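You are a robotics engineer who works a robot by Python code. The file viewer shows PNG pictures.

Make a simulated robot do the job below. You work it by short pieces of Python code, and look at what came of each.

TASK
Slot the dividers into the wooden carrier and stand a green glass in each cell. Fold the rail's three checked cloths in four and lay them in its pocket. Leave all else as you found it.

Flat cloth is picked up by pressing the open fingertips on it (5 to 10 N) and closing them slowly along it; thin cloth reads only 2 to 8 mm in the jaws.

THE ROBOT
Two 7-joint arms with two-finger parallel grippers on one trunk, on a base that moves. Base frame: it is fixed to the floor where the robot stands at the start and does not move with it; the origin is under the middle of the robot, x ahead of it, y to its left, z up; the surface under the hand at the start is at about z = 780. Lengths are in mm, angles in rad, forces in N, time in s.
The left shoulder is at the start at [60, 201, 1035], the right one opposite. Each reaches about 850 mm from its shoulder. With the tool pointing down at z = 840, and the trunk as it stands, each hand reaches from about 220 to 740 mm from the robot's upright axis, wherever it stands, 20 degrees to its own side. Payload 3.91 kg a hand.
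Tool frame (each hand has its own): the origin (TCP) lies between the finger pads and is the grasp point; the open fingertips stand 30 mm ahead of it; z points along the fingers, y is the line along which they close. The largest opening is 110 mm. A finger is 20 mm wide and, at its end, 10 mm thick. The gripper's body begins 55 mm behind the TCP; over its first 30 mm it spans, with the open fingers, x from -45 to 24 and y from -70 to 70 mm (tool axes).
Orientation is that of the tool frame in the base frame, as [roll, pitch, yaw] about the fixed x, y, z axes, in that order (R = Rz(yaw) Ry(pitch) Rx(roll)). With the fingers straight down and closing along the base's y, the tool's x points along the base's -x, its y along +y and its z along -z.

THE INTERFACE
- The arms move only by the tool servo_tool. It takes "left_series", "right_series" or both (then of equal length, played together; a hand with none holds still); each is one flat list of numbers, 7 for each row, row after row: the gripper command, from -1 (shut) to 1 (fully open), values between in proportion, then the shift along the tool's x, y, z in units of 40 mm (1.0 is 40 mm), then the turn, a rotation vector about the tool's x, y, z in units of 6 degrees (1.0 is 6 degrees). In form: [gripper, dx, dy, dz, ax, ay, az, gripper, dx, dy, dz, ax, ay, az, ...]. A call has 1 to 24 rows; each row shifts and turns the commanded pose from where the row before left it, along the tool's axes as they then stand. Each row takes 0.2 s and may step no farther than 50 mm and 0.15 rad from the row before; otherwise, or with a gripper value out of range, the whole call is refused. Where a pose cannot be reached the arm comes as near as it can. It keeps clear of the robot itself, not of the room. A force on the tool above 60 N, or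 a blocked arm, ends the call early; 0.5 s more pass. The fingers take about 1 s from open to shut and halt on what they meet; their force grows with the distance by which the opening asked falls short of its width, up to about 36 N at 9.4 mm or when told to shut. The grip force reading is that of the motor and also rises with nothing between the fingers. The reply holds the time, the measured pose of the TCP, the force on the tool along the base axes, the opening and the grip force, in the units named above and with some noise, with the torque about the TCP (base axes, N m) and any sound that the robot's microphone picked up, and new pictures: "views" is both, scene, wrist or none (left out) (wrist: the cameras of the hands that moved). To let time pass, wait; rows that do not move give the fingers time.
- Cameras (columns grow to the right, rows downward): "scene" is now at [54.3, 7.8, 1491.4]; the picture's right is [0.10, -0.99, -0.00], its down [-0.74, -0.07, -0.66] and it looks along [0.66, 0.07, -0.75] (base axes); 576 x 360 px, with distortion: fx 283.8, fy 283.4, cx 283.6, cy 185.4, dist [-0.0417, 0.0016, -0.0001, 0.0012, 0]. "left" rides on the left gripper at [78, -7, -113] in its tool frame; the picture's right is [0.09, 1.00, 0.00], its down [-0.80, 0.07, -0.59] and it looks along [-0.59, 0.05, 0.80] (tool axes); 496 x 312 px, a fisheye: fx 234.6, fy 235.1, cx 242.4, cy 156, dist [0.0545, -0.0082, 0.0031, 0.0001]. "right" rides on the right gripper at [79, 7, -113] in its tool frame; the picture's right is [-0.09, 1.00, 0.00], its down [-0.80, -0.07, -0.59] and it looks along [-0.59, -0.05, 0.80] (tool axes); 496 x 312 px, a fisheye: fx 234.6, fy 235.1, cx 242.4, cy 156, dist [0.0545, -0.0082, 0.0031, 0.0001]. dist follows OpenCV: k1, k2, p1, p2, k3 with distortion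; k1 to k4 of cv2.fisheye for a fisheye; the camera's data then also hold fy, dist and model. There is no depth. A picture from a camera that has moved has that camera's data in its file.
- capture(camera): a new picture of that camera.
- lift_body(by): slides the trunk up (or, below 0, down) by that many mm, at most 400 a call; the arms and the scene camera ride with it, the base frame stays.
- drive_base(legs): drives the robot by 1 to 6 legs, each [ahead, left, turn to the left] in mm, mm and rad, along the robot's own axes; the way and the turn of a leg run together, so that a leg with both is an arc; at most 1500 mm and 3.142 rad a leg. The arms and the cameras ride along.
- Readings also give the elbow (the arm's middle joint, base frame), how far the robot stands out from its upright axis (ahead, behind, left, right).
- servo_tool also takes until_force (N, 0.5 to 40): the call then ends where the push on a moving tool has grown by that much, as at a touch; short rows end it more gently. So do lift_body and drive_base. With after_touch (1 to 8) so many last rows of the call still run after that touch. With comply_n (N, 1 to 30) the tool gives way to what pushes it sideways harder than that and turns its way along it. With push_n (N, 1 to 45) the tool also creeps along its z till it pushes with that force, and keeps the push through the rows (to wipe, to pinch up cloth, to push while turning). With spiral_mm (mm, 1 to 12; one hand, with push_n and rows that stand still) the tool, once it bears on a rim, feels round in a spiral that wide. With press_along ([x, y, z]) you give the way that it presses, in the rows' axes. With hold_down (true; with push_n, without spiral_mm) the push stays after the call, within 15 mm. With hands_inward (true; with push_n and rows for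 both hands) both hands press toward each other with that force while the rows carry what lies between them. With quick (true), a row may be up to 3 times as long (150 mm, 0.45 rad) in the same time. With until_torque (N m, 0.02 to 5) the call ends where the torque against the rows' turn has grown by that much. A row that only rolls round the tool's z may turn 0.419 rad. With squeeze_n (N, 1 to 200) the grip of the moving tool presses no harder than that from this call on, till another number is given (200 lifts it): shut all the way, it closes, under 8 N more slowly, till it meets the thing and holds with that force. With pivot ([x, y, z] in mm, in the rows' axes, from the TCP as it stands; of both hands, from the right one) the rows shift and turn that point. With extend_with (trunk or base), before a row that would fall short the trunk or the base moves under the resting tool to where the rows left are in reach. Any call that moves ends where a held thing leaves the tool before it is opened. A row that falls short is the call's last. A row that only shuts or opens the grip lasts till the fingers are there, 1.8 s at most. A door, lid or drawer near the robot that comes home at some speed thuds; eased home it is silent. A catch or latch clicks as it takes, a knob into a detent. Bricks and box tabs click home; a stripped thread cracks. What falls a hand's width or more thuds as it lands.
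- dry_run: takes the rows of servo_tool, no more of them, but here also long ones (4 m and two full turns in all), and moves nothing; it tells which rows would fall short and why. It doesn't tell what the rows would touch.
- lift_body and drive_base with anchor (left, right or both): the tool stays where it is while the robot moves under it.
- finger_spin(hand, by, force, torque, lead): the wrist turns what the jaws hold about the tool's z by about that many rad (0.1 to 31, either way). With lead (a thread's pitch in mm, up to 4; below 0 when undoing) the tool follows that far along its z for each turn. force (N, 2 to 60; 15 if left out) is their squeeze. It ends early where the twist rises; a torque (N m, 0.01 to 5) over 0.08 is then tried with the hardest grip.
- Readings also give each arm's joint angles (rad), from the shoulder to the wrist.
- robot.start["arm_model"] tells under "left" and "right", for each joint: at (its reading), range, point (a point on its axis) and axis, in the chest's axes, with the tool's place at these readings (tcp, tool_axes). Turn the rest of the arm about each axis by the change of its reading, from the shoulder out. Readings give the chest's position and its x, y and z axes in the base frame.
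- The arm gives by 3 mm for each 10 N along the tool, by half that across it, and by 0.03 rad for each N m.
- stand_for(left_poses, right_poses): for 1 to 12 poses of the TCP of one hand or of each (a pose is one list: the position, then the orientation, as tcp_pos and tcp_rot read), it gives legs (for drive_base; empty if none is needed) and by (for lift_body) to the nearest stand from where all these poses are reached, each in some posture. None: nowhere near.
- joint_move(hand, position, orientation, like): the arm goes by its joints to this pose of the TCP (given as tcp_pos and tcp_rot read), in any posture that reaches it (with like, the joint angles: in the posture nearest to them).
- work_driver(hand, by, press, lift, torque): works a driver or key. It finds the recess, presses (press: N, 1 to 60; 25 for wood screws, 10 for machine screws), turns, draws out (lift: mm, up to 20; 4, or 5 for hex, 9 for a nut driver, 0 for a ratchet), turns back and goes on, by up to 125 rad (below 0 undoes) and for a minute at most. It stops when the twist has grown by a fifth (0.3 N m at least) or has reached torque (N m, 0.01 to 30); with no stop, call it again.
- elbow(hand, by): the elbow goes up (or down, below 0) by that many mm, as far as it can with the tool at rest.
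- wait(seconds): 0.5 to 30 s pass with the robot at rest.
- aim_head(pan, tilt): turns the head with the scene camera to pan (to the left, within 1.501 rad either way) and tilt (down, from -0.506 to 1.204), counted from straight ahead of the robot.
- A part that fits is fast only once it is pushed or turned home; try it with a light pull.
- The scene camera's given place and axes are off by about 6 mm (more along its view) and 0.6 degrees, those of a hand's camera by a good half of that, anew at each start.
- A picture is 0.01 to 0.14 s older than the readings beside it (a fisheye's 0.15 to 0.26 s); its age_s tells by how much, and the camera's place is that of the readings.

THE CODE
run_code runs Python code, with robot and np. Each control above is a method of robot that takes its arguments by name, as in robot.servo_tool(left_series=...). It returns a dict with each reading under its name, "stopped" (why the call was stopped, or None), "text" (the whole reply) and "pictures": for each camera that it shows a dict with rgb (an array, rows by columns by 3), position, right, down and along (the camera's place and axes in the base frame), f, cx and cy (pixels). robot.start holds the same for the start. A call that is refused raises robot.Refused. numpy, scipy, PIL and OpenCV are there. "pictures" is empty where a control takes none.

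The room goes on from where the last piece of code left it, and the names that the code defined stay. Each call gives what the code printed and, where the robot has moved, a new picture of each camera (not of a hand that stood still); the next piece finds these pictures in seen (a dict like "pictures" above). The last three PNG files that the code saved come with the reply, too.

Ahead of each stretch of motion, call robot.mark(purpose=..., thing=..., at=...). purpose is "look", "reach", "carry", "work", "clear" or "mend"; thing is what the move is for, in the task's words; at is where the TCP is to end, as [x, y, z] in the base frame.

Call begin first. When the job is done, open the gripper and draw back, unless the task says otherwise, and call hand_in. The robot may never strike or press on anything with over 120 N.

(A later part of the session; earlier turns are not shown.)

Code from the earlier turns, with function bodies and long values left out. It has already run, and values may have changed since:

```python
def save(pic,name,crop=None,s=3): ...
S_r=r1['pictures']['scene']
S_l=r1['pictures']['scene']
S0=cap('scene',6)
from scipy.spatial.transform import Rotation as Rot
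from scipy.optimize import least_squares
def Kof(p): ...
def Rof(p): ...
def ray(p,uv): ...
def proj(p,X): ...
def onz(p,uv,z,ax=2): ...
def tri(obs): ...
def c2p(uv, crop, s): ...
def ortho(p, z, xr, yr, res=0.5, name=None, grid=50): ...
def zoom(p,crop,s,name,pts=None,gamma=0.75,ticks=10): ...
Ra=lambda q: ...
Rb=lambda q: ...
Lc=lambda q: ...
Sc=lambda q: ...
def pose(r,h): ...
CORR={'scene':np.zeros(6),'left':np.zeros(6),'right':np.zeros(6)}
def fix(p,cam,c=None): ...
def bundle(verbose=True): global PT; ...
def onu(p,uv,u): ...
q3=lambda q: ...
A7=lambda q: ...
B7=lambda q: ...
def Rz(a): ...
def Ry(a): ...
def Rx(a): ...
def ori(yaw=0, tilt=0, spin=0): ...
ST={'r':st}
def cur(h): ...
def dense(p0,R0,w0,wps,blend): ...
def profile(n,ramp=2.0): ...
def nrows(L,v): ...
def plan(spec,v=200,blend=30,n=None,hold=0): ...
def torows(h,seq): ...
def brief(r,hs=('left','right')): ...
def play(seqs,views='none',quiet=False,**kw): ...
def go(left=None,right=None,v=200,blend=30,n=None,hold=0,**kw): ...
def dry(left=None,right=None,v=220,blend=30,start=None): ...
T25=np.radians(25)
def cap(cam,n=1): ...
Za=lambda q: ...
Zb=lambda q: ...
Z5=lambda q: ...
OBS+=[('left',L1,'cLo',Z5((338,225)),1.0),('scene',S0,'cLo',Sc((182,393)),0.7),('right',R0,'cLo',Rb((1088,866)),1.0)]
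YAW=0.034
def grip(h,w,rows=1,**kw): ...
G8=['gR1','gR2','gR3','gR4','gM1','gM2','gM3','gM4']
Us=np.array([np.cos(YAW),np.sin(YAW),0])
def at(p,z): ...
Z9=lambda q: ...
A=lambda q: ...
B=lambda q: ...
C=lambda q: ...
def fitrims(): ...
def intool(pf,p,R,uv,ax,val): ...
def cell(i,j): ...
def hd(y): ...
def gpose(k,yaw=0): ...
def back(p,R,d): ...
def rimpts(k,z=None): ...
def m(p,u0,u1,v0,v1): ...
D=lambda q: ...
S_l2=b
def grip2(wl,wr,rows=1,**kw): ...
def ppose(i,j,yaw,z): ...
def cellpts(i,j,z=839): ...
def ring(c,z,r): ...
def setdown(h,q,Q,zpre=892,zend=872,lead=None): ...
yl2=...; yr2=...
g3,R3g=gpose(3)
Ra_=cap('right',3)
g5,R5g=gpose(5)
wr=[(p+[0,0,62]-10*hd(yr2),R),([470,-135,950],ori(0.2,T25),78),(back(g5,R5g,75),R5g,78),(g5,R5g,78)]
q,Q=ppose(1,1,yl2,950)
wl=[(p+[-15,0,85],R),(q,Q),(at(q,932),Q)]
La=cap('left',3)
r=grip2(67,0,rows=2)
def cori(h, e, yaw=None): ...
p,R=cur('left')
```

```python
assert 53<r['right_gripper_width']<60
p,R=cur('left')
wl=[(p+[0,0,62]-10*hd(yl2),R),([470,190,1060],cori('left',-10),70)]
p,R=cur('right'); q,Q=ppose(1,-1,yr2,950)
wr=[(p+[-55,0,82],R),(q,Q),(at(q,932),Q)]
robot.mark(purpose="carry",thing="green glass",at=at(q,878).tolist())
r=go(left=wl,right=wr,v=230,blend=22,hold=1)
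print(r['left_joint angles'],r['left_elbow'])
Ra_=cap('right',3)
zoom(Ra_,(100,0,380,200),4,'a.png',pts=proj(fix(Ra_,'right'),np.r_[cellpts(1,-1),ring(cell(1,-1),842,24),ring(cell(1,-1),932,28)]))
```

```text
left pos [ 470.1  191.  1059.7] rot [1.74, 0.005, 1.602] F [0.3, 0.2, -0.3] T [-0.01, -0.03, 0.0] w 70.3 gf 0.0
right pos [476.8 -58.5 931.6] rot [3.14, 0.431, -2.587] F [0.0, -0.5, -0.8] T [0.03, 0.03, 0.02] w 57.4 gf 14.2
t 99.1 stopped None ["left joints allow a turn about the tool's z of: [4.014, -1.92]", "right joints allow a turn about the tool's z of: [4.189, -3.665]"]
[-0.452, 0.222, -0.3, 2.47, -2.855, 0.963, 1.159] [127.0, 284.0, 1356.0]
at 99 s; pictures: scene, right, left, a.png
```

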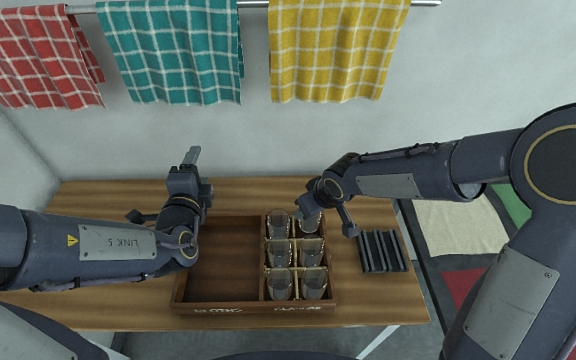

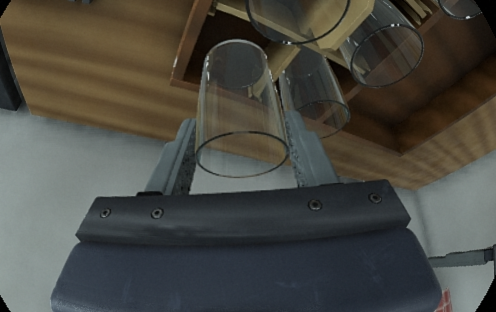

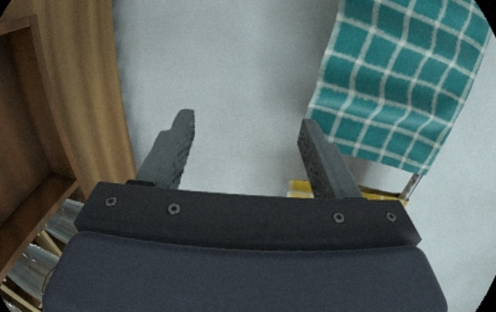

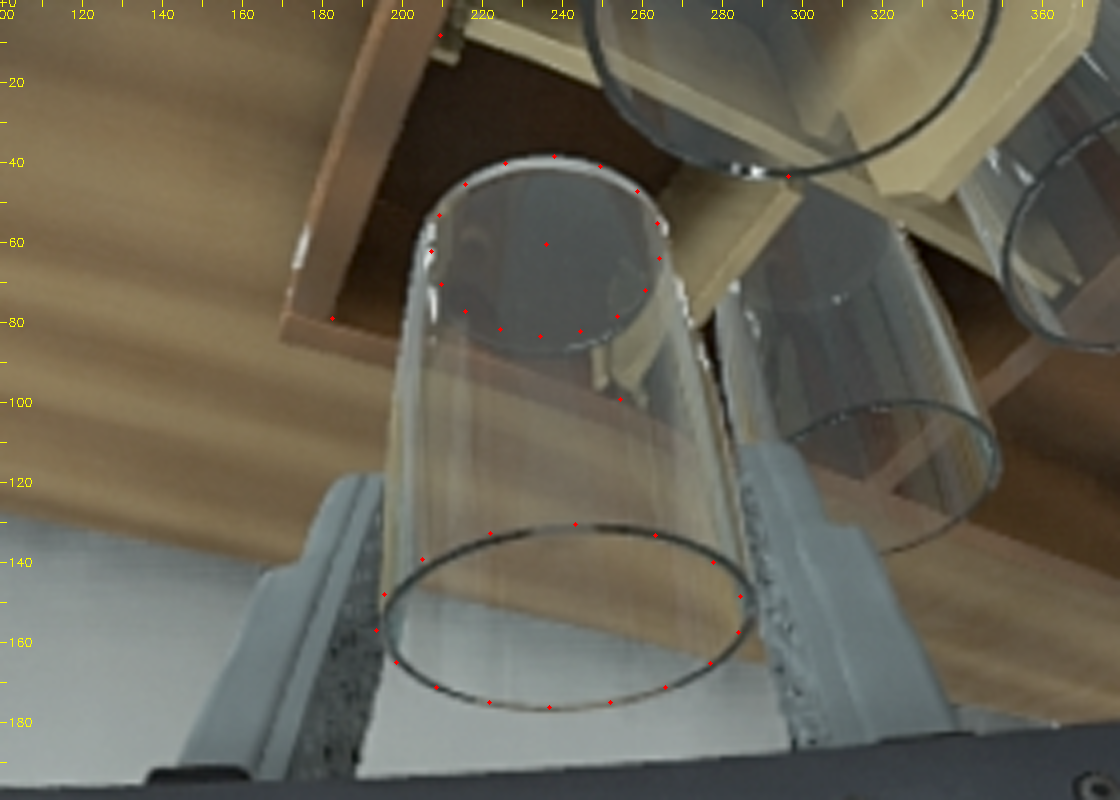

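```python
r=setdown('right',q,Q,zpre=888)
assert r['stopped'] and 873<r['right_tcp_pos'][2]<882
robot.mark(purpose="clear",thing="green glass",at=[468,-64,940])
r=grip('right',66)
AM=robot.start['arm_model']
def fk(h,q,chest=None):
    m=AM[h]; R=np.eye(3); t=np.zeros(3); pts=[];axs=[]
    for i in range(7):
        a=np.array(m['axis'][i]); a=a/np.linalg.norm(a); p=np.array(m['point'][i])
        pts.append(R@p+t); axs.append(R@a)
        Ri=Rot.from_rotvec(a*(q[i]-m['at'][i])).as_matrix()
        t=R@(p-Ri@p)+t; R=R@Ri
    tcp=R@np.array(m['tcp'])+t; T=R@np.array(m['tool_axes']).T
    cp,cR=chest if chest is not None else (np.array(ST['r']['chest position']),np.array(ST['r']['chest axes']).T)
    return cR@tcp+cp,cR@T,np.array(pts)@cR.T+cp,np.array(axs)@cR.T
for h in('left','right'):
    a=fk(h,r[h+'_joint angles']); print(h,r[h+'_joint angles'],a[0],r[h+'_tcp_pos'],a[2][3],r[h+'_elbow'],a[2][5])
def ik(h,p,R,q0,chest=None,w=3.0):
    rg_=np.array(AM[h]['range']); q0=np.clip(q0,rg_[:,0]+1e-3,rg_[:,1]-1e-3)
    def res(q):
        a=fk(h,q,chest); return np.r_[a[0]-p,300*Rot.from_matrix(R.T@a[1]).as_rotvec(),w*(q-q0)]
    s=least_squares(res,q0,bounds=(rg_[:,0],rg_[:,1])); return s.x,np.linalg.norm(s.fun[:6])
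np.set_printoptions(precision=2)
for h,y in (('left',30),('right',-180)):
    for e in (35,0,-45,-60):
        for q0 in ([-0.4,0.4,0,2.0,-2.7,1.0,1.1],[-0.4,0.4,0,2.0,0.2,-1.0,-2.0],[-0.4,0.4,0,2.0,2.7,1.0,1.1],[-0.2,0.4,0,2.0,0,-1.0,2.0]):
            qq,er=ik(h,np.array([590,y,1145]),cori(h,e),np.array(q0))
            if er<3: print(h,e,qq,fk(h,qq)[2][3].round())
```

```text
pre [477.0, -59.6, 888.5] [-0.1, 0.0, -0.9] None
right pos [477.2 -59.8 878.7] rot [-3.138, 0.44, -2.583] F [0.0, -0.1, -0.7] T [-0.03, 0.03, 0.0] w 57.4 gf 13.5
t 101.6 stopped stopped in row 5 (right hand): the force on the tool changed by as much as was asked; the commanded pose now lies on the row's line, as far along as the tool got ["right joints allow a turn about the tool's z of: [4.363, -3.84]", "stopped in row 5 (right hand): the force on the tool changed by as much as was asked; the commanded pose now lies on the row's line, as far along as the tool got"]
right pos [477.  -59.9 879.1] rot [-3.14, 0.438, -2.578] F [-0.2, -0.3, 0.2] T [0.01, -0.01, 0.0] w 66.4 gf 0.0
t 102.4 stopped None ["right joints allow a turn about the tool's z of: [4.363, -3.84]"]
left [-0.454, 0.222, -0.302, 2.47, -2.855, 0.962, 1.161] [ 468.2  191.6 1060. ] [470.1, 191.4, 1059.5] [ 126.9  284.5 1355.5] [127.0, 284.0, 1356.0] [ 266.3  185.2 1094.8]
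right [-0.384, 0.654, -0.124, 1.984, -0.618, 0.22, 0.257] [475.9 -59.6 880.2] [477.0, -59.9, 879.1] [ 250.6 -220.3 1313.3] [251.0, -221.0, 1313.0] [ 401.9 -105.6 1065.7]
left 35 [-0.56  0.9  -0.17  1.8  -2.86  1.68  1.16] [ 284.  143. 1281.]
left 35 [-0.47  0.89 -0.06  1.8   0.22 -1.7  -2.05] [ 294.  164. 1275.]
left 35 [0.13 1.08 0.76 1.8  2.86 1.68 0.51] [ 355.  293. 1172.]
left 35 [ 0.44  1.71  1.47  1.8  -0.79 -1.28  3.  ] [364. 319. 943.]
left 0 [-0.56  0.58  0.01  1.87 -2.43  1.03  0.78] [ 218.  207. 1334.]
left 0 [-0.55  0.58  0.01  1.87  0.72 -1.03 -2.36] [ 218.  207. 1333.]
left 0 [ 0.31  1.25  1.44  1.87  0.26 -1.54  3.  ] [ 365.  331. 1102.]
left -45 [-0.13  0.62  0.71  1.41 -1.33  1.12 -0.44] [ 255.  272. 1302.]
left -45 [-1.01  0.61 -0.67  1.41  2.7  -0.69  2.27] [ 163.  143. 1351.]
left -45 [-0.1   0.64  0.76  1.41  1.79 -1.14  2.71] [ 260.  276. 1297.]
left -60 [-0.09  0.77  0.91  1.16 -1.22  1.42 -0.65] [ 295.  266. 1269.]
left -60 [-0.77  0.65 -0.39  1.16  2.79 -1.07  2.13] [ 206.  161. 1337.]
left -60 [-0.08  0.78  0.93  1.16  1.91 -1.43  2.5 ] [ 296.  267. 1268.]
right 35 [-0.78  1.02 -1.03  1.96 -2.86  1.61  1.97] [ 264.  -70. 1270.]
right 35 [-0.15  0.69 -0.14  1.96 -0.15 -1.66 -1.8 ] [ 273. -261. 1291.]
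right 35 [0.15 0.7  0.23 1.96 2.86 1.61 1.14] [ 275. -320. 1267.]
right 35 [ 0.88  1.79  1.7   1.96 -0.75 -0.81  3.  ] [ 271. -414.  878.]
right 0 [ 0.44  0.41  0.73  2.03 -2.86  0.84  0.76] [ 183. -362. 1306.]
right 0 [-0.25  0.33 -0.11  2.03  0.16 -0.78 -2.  ] [ 166. -285. 1345.]
right 0 [-1.17  1.   -1.53  2.03  2.86  0.84  2.44] [ 171.  -17. 1296.]
right 0 [ 0.86  1.08  1.59  2.03  0.37 -1.11  3.  ] [ 255. -468. 1106.]
right -45 [ 0.39  0.41  0.88  1.56 -1.12  0.87 -0.82] [ 184. -355. 1309.]
right -45 [-0.78  0.36 -0.69  1.56 -0.28  0.56 -1.36] [ 145. -230. 1361.]
right -45 [-0.6   0.32 -0.44  1.56  2.68 -0.59  1.91] [ 148. -254. 1357.]
right -45 [ 0.28  0.37  0.72  1.56  2.1  -0.81  2.28] [ 177. -341. 1320.]
right -60 [ 0.39  0.61  1.09  1.31 -1.11  1.3  -0.96] [ 239. -364. 1271.]
right -60 [-0.59  0.44 -0.5   1.31 -0.21  0.96 -1.43] [ 180. -229. 1350.]
right -60 [-0.47  0.42 -0.31  1.31  2.82 -0.98  1.78] [ 183. -247. 1346.]
right -60 [ 0.33  0.55  0.95  1.31  2.13 -1.24  2.15] [ 228. -353. 1286.]
at 102 s; pictures: scene, right
```

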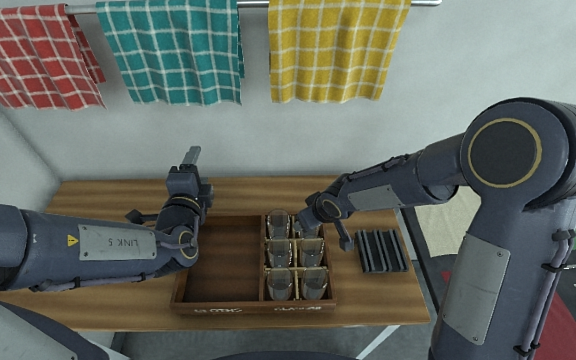

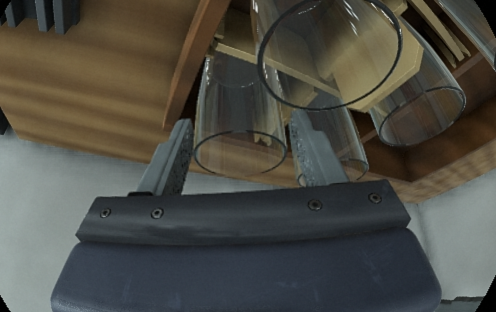

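```python
np.set_printoptions(precision=1)
Lb=cap('left',4); Sb=cap('scene',4)
zoom(Lb,(270,0,496,215),6,'a.png'); zoom(Sb,(220,0,460,130),7,'b.png',gamma=0.9)
```

```text
at 102 s; pictures: a.png, b.png
```

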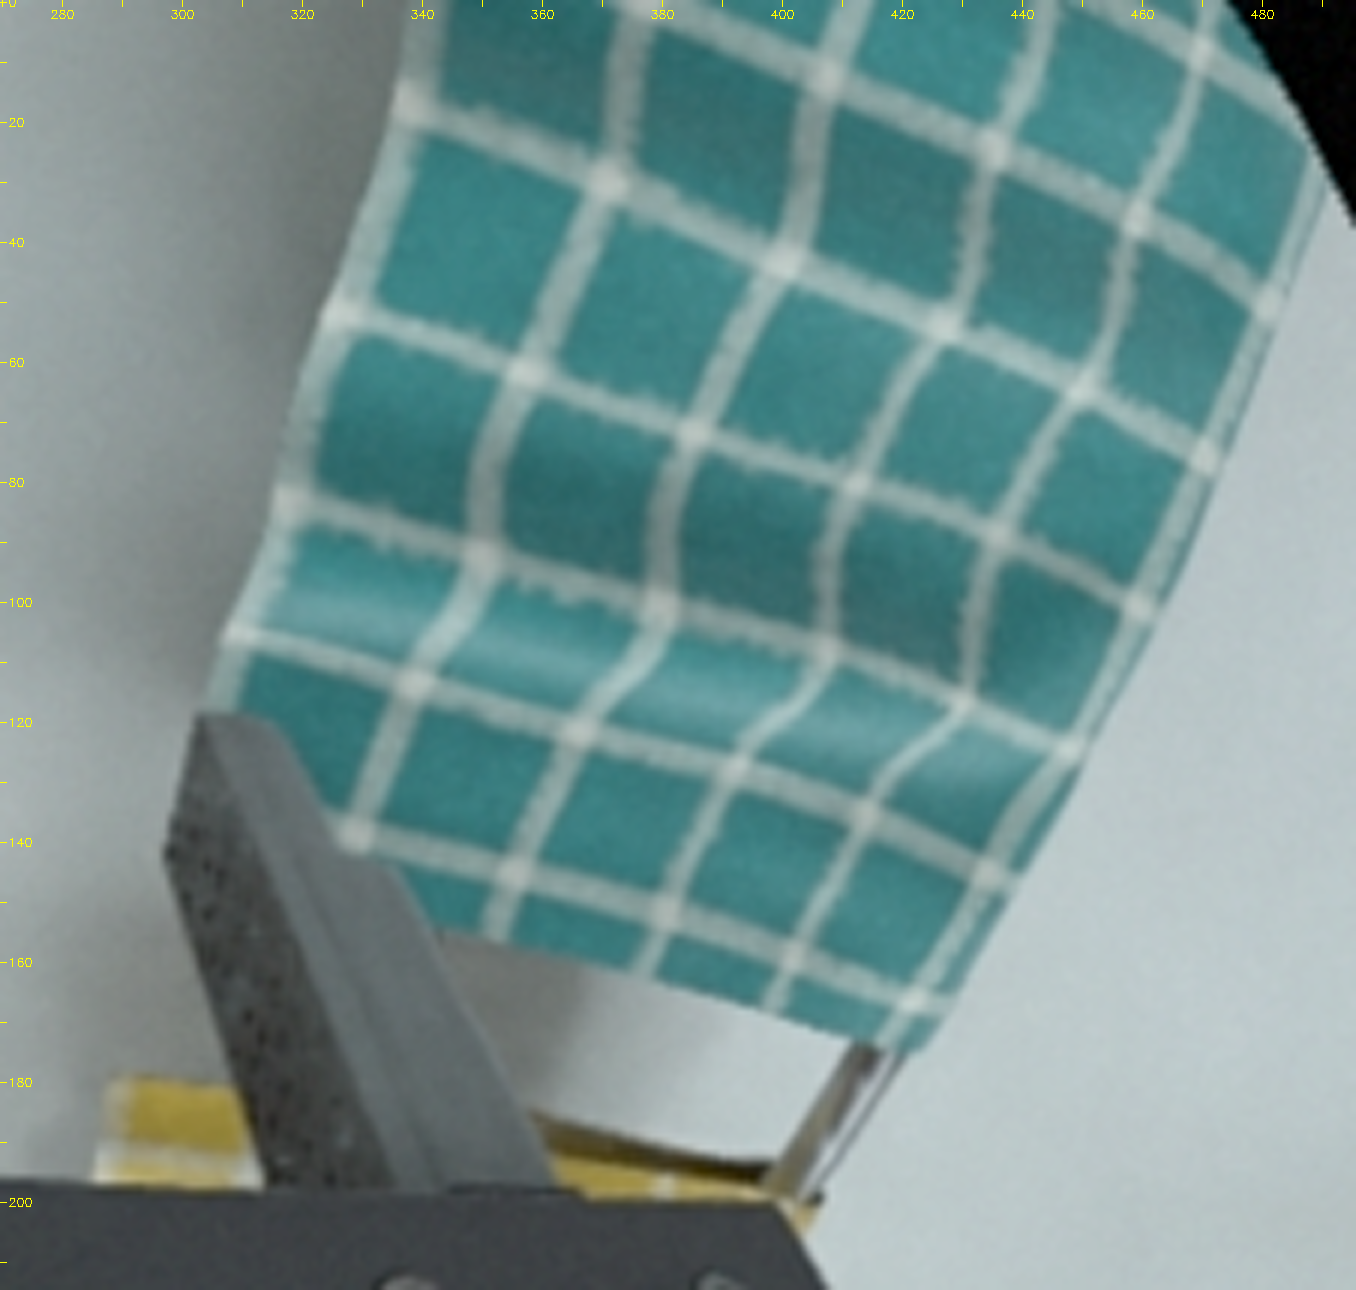

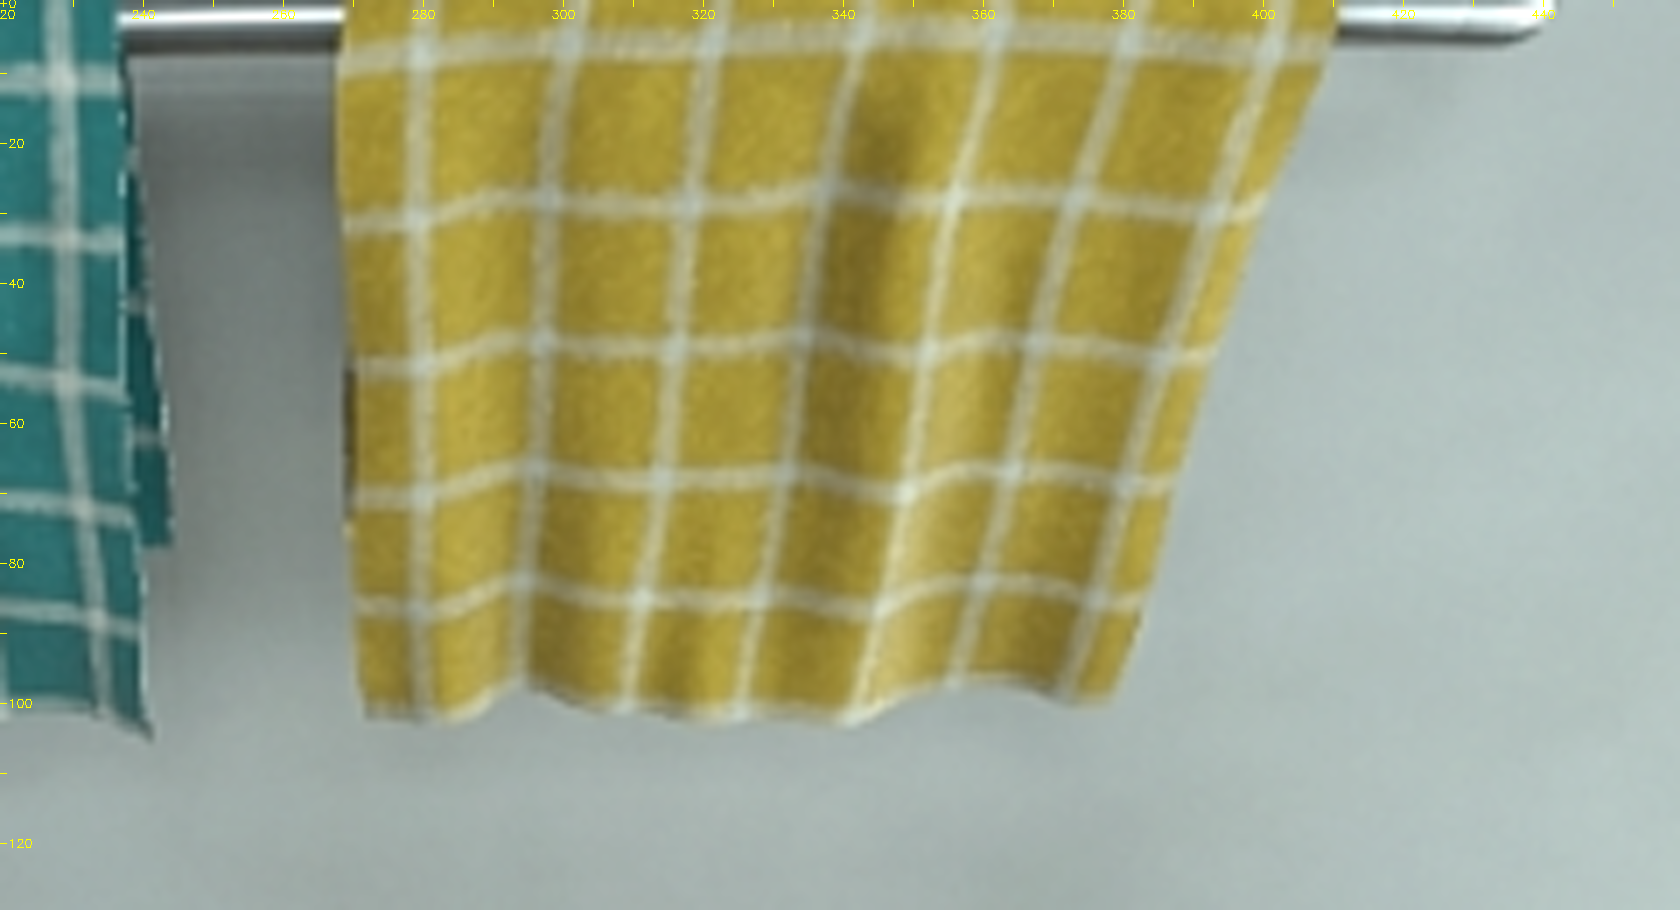

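```python
Lbf=fix(Lb,'left'); Sbf=fix(Sb,'scene'); Sf=fix(S0,'scene'); E=lambda q:c2p(q,(270,0),6)
T={}
for k,a,b in [('c1r1',(357,835),(97,622)),('c1r2',(515,872),(80,507)),('c1r3',(668,915),(67,378)),('c1r4',(795,958),(65,238)),('c1r5',(912,1000),(62,82)),('yBL',(110,1077),(364,720)),('yL1',(110,1160),(422,718))]:
    T[k],e=tri([(Lbf,E(a)),(Sbf,B7(b))]); print(k,T[k],e)
for k,a,b in [('c2r0',(238,637),(1535,718)),('c2r1',(415,684),(1522,615)),('c2r5',(992,872),(1450,78)),('c5r1',(608,185),(1163,630)),('c5r5',(1207,458),(1032,72)),('c3r5',(1068,750),(1310,65)),('c4r5',(1140,607),(1168,68)),('c6r5',(1267,303),(890,72))]:
    T[k],e=tri([(Lbf,E(a)),(Sf,A7(b))]); print(k,T[k],e)
print('rail',tri([(Lbf,E((868,1050))),(Sbf,B7((122,45)))]))
print('yellow top',onu(Sbf,B7([(337,70),(1335,50)]),T['c1r5']@Us),'yellow bottom',onu(Sbf,B7([(364,720),(1110,706)]),T['yBL']@Us))
```

```text
c1r1 [ 641.9  121.8 1152.8] [1.63, 1.03]
c1r2 [ 641.   121.4 1192.2] [1.91, 1.3]
c1r3 [ 639.4  119.4 1233.1] [1.82, 1.35]
c1r4 [ 640.1  114.7 1272.3] [1.62, 1.32]
c1r5 [ 640.   110.  1312.3] [1.43, 1.3]
yBL [ 646.6   37.1 1112.7] [1.59, 1.07]
yL1 [ 638.2   16.9 1118. ] [2.05, 1.42]
c2r0 [ 647.5  161.1 1116.1] [2.09, 1.2]
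c2r1 [ 645.7  158.7 1156.1] [1.55, 0.95]
c2r5 [ 640.5  149.3 1315.9] [1.46, 1.29]
c5r1 [ 629.1  269.9 1162. ] [1.91, 1.05]
c5r5 [ 637.1  259.6 1321.2] [1.34, 1.12]
c3r5 [ 639.6  185.2 1319.9] [1.83, 1.59]
c4r5 [ 638.3  222.9 1320.6] [1.68, 1.43]
c6r5 [ 636.5  297.  1322.5] [1.75, 1.45]
rail (array([ 648. ,   91.2, 1316.4]), [3.74, 3.54])
yellow top [[ 642.5   39.  1315.1]
 [ 651.5 -226.9 1319.1]] yellow bottom [[ 646.5   38.6 1115.1]
 [ 655.2 -215.4 1116.2]]
at 102 s; pictures: none, as the robot has not moved
```

```python
for k,a,b in [('c1r1',(357,835),(97,622)),('c1r3',(668,915),(67,378)),('c1r5',(912,1000),(62,82))]:
    OBS+=[('left',Lb,'t'+k,E(a),0.7),('scene',Sb,'t'+k,B7(b),0.7)]
for k,a,b in [('c2r1',(415,684),(1522,615)),('c5r1',(608,185),(1163,630)),('c5r5',(1207,458),(1032,72))]:
    OBS+=[('left',Lb,'t'+k,E(a),0.7),('scene',S0,'t'+k,A7(b),0.7)]
bundle(False); print(CORR); print({k:v for k,v in PT.items() if k[0]=='t'}); print('centre',np.mean([PT[k] for k in G8],0))
p,R=cur('right')
hl=np.array([565,18,1098.]); hr=np.array([572,-195,1098.])
wr=[(p+[0,0,62]-10*hd(yr2),R),([500,-200,1060],cori('right',-25),70),(hr,cori('right',35),70)]
wl=[([505,120,1085],cori('left',10),70),(hl,cori('left',35),70)]
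dry(left=wl,right=wr)
```

```text
{'scene': array([-3.1, -0.1,  8.1,  2.9, -6.8,  0.6]), 'left': array([ -1.9,  -1.3,   3.1,  -4.6, -10.7,  -1.9]), 'right': array([ 1.5, -0.3, -0.3,  4.3, -3.4,  1.7])}
{'tabf': array([ 452.4, -208.3,  874.4]), 'tc1r1': array([ 641.3,  120.9, 1152.1]), 'tc1r3': array([ 638.5,  118.5, 1232.2]), 'tc1r5': array([ 638.8,  109.5, 1311. ]), 'tc2r1': array([ 645.2,  157.8, 1155.4]), 'tc5r1': array([ 628.6,  268.8, 1161.3]), 'tc5r5': array([ 635.8,  258.6, 1319.7])}
centre [401.3 -18.4 839.5]
every row is in reach
at 102 s; pictures: scene
```

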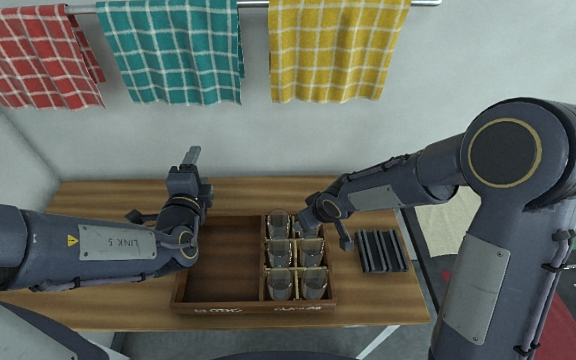

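```python
robot.mark(purpose="reach",thing="yellow checked cloth",at=hr.tolist())
r=go(left=wl,right=wr,v=230,blend=[25,60],hold=1)
print(r['left_joint angles'],r['right_joint angles'],r['left_elbow'],r['right_elbow'])
Lc_=cap('left',4); Rc_=cap('right',4); Sc_=cap('scene',4); stc=r
zoom(Lc_,(140,0,496,215),4,'a.png'); zoom(Rc_,(0,0,356,215),4,'b.png'); zoom(Sc_,(220,40,440,190),7,'c.png',gamma=0.9)
```

```text
left pos [ 565.2   17.7 1098.8] rot [0.958, -0.005, 1.606] F [0.7, 0.2, -0.2] T [0.01, -0.09, -0.01] w 70.3 gf 0.1
right pos [ 572.  -195.9 1097.5] rot [-0.957, -0.004, -1.541] F [-0.4, -0.4, 1.0] T [-0.12, 0.13, 0.04] w 69.4 gf 0.0
t 108.1 stopped None ["left joints allow a turn about the tool's z of: [0.0, -1.745]", "right joints allow a turn about the tool's z of: [6.283, 0.0]"]
[-0.773, 1.051, -0.415, 1.862, -2.653, 1.766, 1.375] [-0.702, 1.119, -0.988, 2.019, 0.33, -1.777, -1.11] [270.0, 67.0, 1263.0] [292.0, -68.0, 1240.0]
at 108 s; pictures: scene, right, left, a.png, b.png, c.png
```

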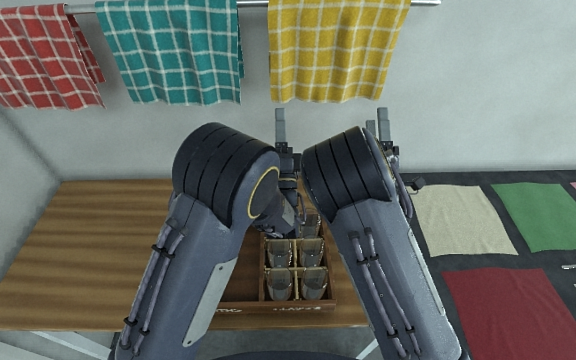

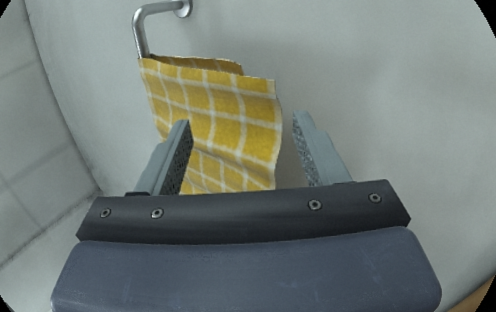

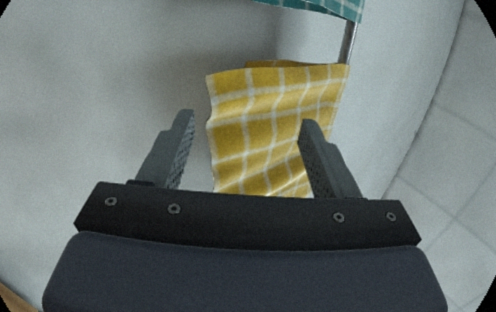

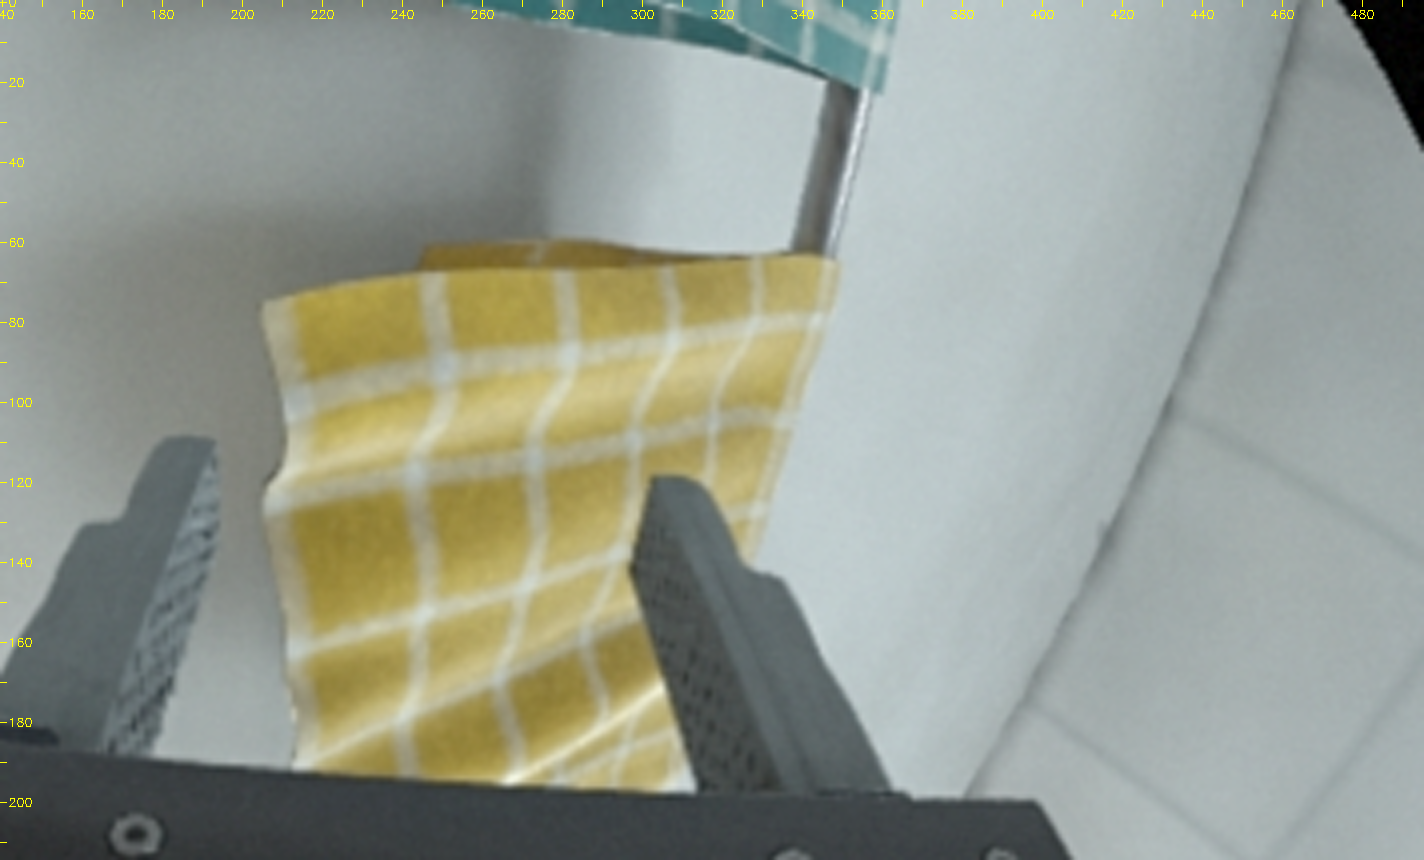

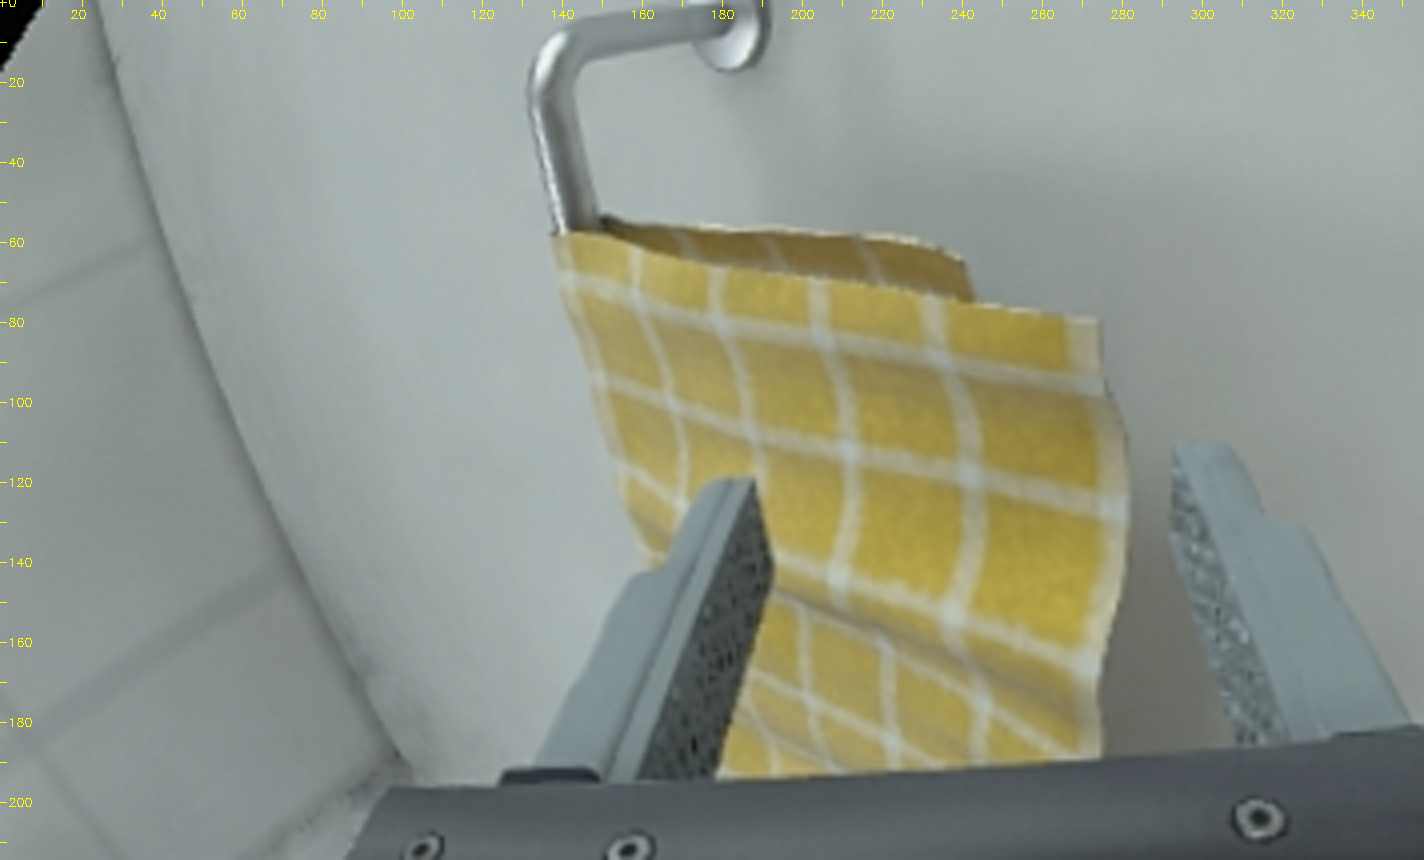

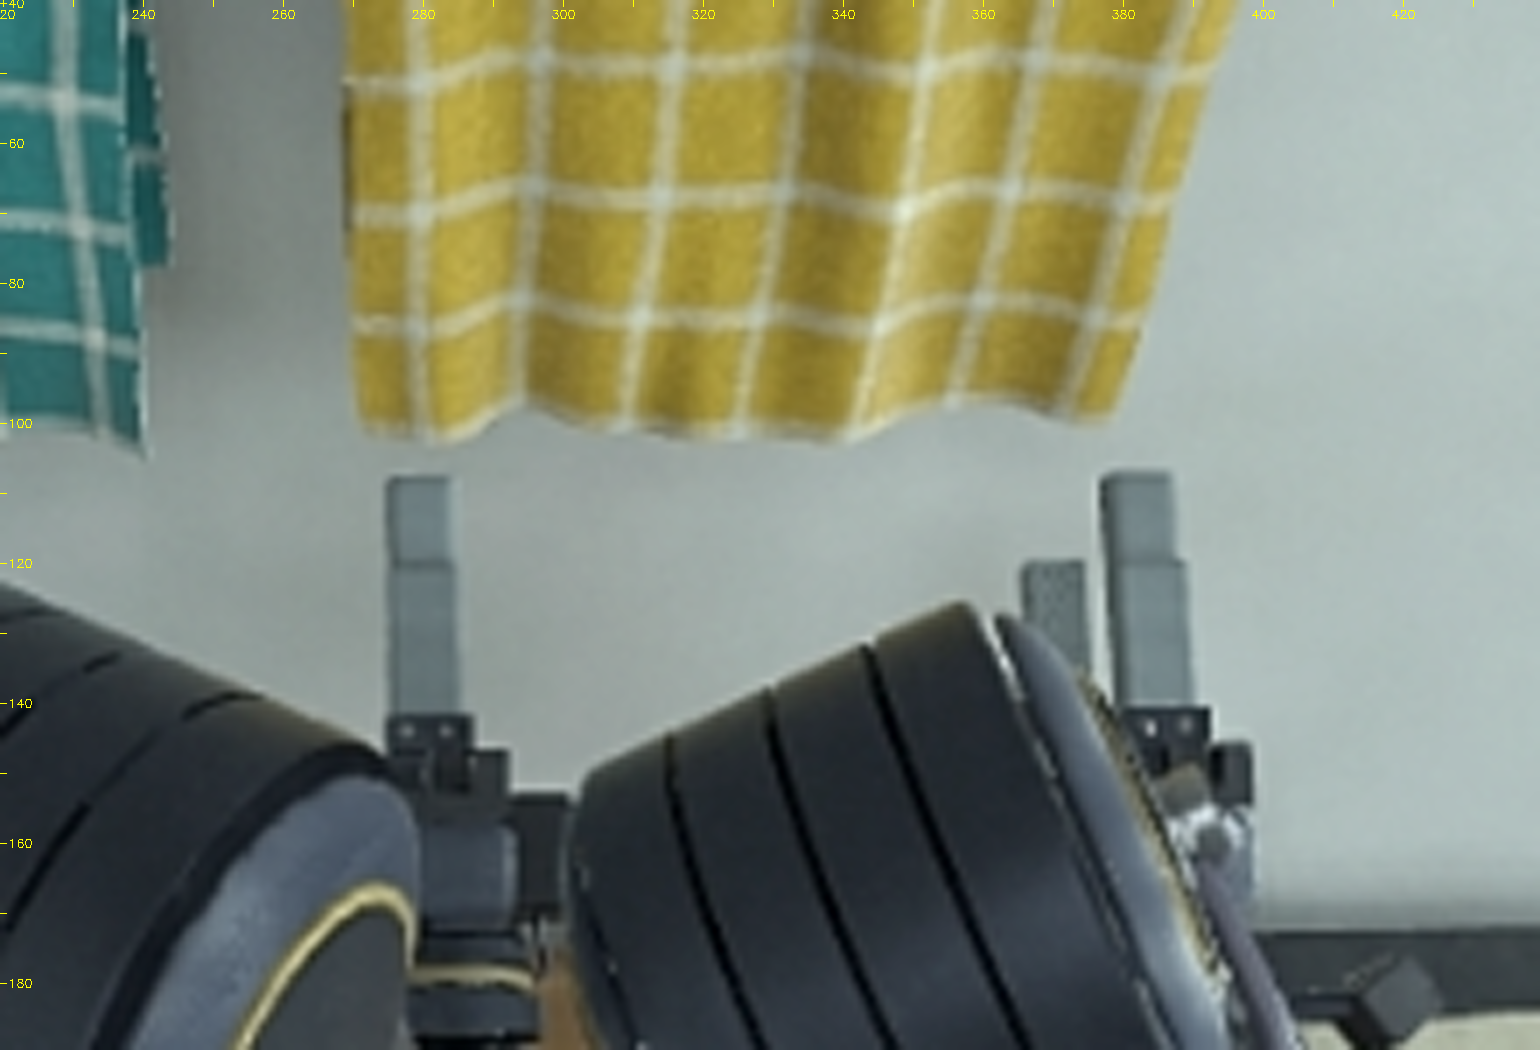

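```python
Lcf=fix(Lc_,'left'); Rcf=fix(Rc_,'right'); Scf=fix(Sc_,'scene')
a4=lambda q:c2p(q,(140,0),4); b4=lambda q:c2p(q,(0,0),4); c7=lambda q:c2p(q,(220,40),7)
print('BL',tri([(Lcf,a4((263,303))),(Scf,c7((362,435)))])); print('L1',tri([(Lcf,a4((287,407))),(Scf,c7((421,441)))])); print('L1r1',tri([(Lcf,a4((442,365))),(Scf,c7((420,327)))]))
print('BR',tri([(Rcf,b4((1099,320))),(Scf,c7((1110,421)))])); print('R1',tri([(Rcf,b4((1105,388))),(Scf,c7((1066,415)))])); print('R1r1',tri([(Rcf,b4((938,358))),(Scf,c7((1093,320)))]))
print('back R corner ray at x=665,675',onz(Rcf,b4((963,258)),665,0),onz(Rcf,b4((963,258)),680,0))
print('back L corner ray',onz(Lcf,a4((425,247)),655,0),onz(Lcf,a4((425,247)),670,0))
print('rail end',tri([(Rcf,b4((552,70))),(fix(S_r,'scene'),q3((312,322)))]),'flange',tri([(Rcf,b4((730,25))),(fix(S_r,'scene'),q3((270,298)))]))
```

```text
BL (array([ 648.4,   37.6, 1113.1]), [0.39, 0.14])
L1 (array([ 641.2,   17.1, 1115.1]), [0.25, 0.09])
L1r1 (array([ 642.9,   18.1, 1156.3]), [1.16, 0.49])
BR (array([ 649.4, -212.2, 1117. ]), [2.12, 0.8])
R1 (array([ 651. , -196.9, 1117.6]), [2.97, 1.16])
R1r1 (array([ 645.7, -197.9, 1157. ]), [0.2, 0.09])
back R corner ray at x=665,675 [ 665.  -215.9 1161. ] [ 680.  -210.7 1172.5]
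back L corner ray [ 655.    44.4 1158.2] [ 670.    40.3 1169.1]
rail end (array([ 667.4, -278.7, 1323.2]), [0.91, 0.67]) flange (array([ 748.7, -281.3, 1323.5]), [1.58, 1.24])
at 108 s; pictures: none, as the robot has not moved
```

```python
gl_=np.array([620,17,1121.]); gr_=np.array([627,-194,1124.])
dry(left=[(gl_,cori('left',35))],right=[(gr_,cori('right',35))])
dry(left=[(gl_,cori('left',35)),([520,20,1200],cori('left',25)),([400,18,1285],cori('left',0))],right=[(gr_,cori('right',35)),([527,-196,1200],cori('right',25)),([407,-204,1285],cori('right',0))])
Sl2=fix(S_l2,'scene')
print('table FL corner',onz(Sl2,q3((1035,905)),780),onz(fix(S_l,'scene'),q3((605,918)),780))
print('handle tip',tri([(Sl2,q3((808,764))),(fix(S_l,'scene'),q3((287,882)))]),'plate',tri([(Sl2,q3((940,787))),(fix(S_l,'scene'),q3((461,848)))]))
for y in (740,760,790): print(y,onz(Sl2,q3([(808,764),(938,750),(920,787)]),y,1))
```

```text
every row is in reach
every row is in reach
table FL corner [218.4 758.4 780. ] [221.2 761.6 780. ]
handle tip (array([ -23. ,  712.7, 1028.6]), [0.37, 0.44]) plate (array([102.9, 740.7, 968.7]), [0.03, 0.03])
740 [[ -23.3  740.  1005.1]
 [  99.1  740.  1014.3]
 [  83.3  740.   970.7]]
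760 [[-23.4 760.  988.8]
 [102.9 760.  998.3]
 [ 86.7 760.  953.3]]
790 [[-23.4 790.  964.4]
 [108.6 790.  974.3]
 [ 91.6 790.  927.3]]
at 108 s; pictures: scene
```

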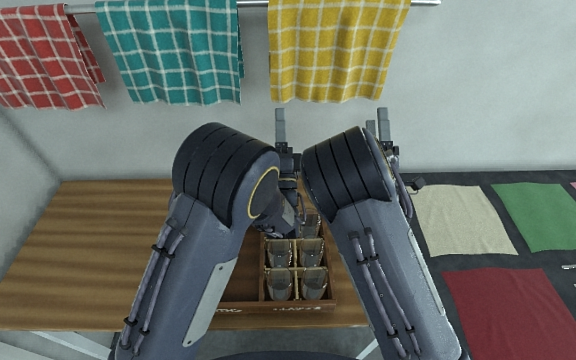

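```python
robot.mark(purpose="reach",thing="yellow checked cloth",at=gr_.tolist())
r=go(left=[(gl_,cori('left',35))],right=[(gr_,cori('right',35))],v=120,hold=1)
print(r['left_elbow'],r['right_elbow'])
La=cap('left',2); Ra_=cap('right',2)
r=grip2(0,0,rows=1,squeeze_n=200)
Lb2=cap('left',3); Rb2=cap('right',3); Sb2=cap('scene',3)
def duo(a,b,name,crop=(120,20,380,200),s=3):
    im=np.concatenate([x['rgb'][crop[1]:crop[3],crop[0]:crop[2]] for x in (a,b)],1); save(im,name,s=s)
duo(La,Ra_,'a.png'); duo(Lb2,Rb2,'b.png'); zoom(Sb2,(220,0,440,150),6,'c.png',gamma=0.9)
```

```text
left pos [ 619.8   17.9 1119.7] rot [0.96, 0.003, 1.607] F [0.7, 0.0, -0.1] T [-0.01, -0.09, 0.02] w 70.3 gf 0.0
right pos [ 627.3 -193.8 1124. ] rot [-0.962, 0.004, -1.534] F [0.0, -0.2, 0.9] T [-0.12, 0.08, 0.01] w 69.4 gf 0.0
t 110.0 stopped None ["left joints allow a turn about the tool's z of: [0.0, -1.745]", "right joints allow a turn about the tool's z of: [6.283, 0.0]"]
[271.0, 57.0, 1255.0] [294.0, -75.0, 1243.0]
left pos [ 619.6   17.4 1120.4] rot [0.963, 0.002, 1.607] F [0.6, 0.1, 0.0] T [0.01, -0.06, 0.03] w 2.2 gf 36.2
right pos [ 627.1 -193.7 1124.1] rot [-0.967, 0.003, -1.534] F [0.0, -0.2, 1.0] T [-0.09, 0.08, 0.02] w 2.5 gf 36.5
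t 111.6 stopped None ["left joints allow a turn about the tool's z of: [0.0, -1.745]", "right joints allow a turn about the tool's z of: [6.283, 0.0]"]
at 113 s; pictures: scene, right, left, a.png, b.png, c.png
```

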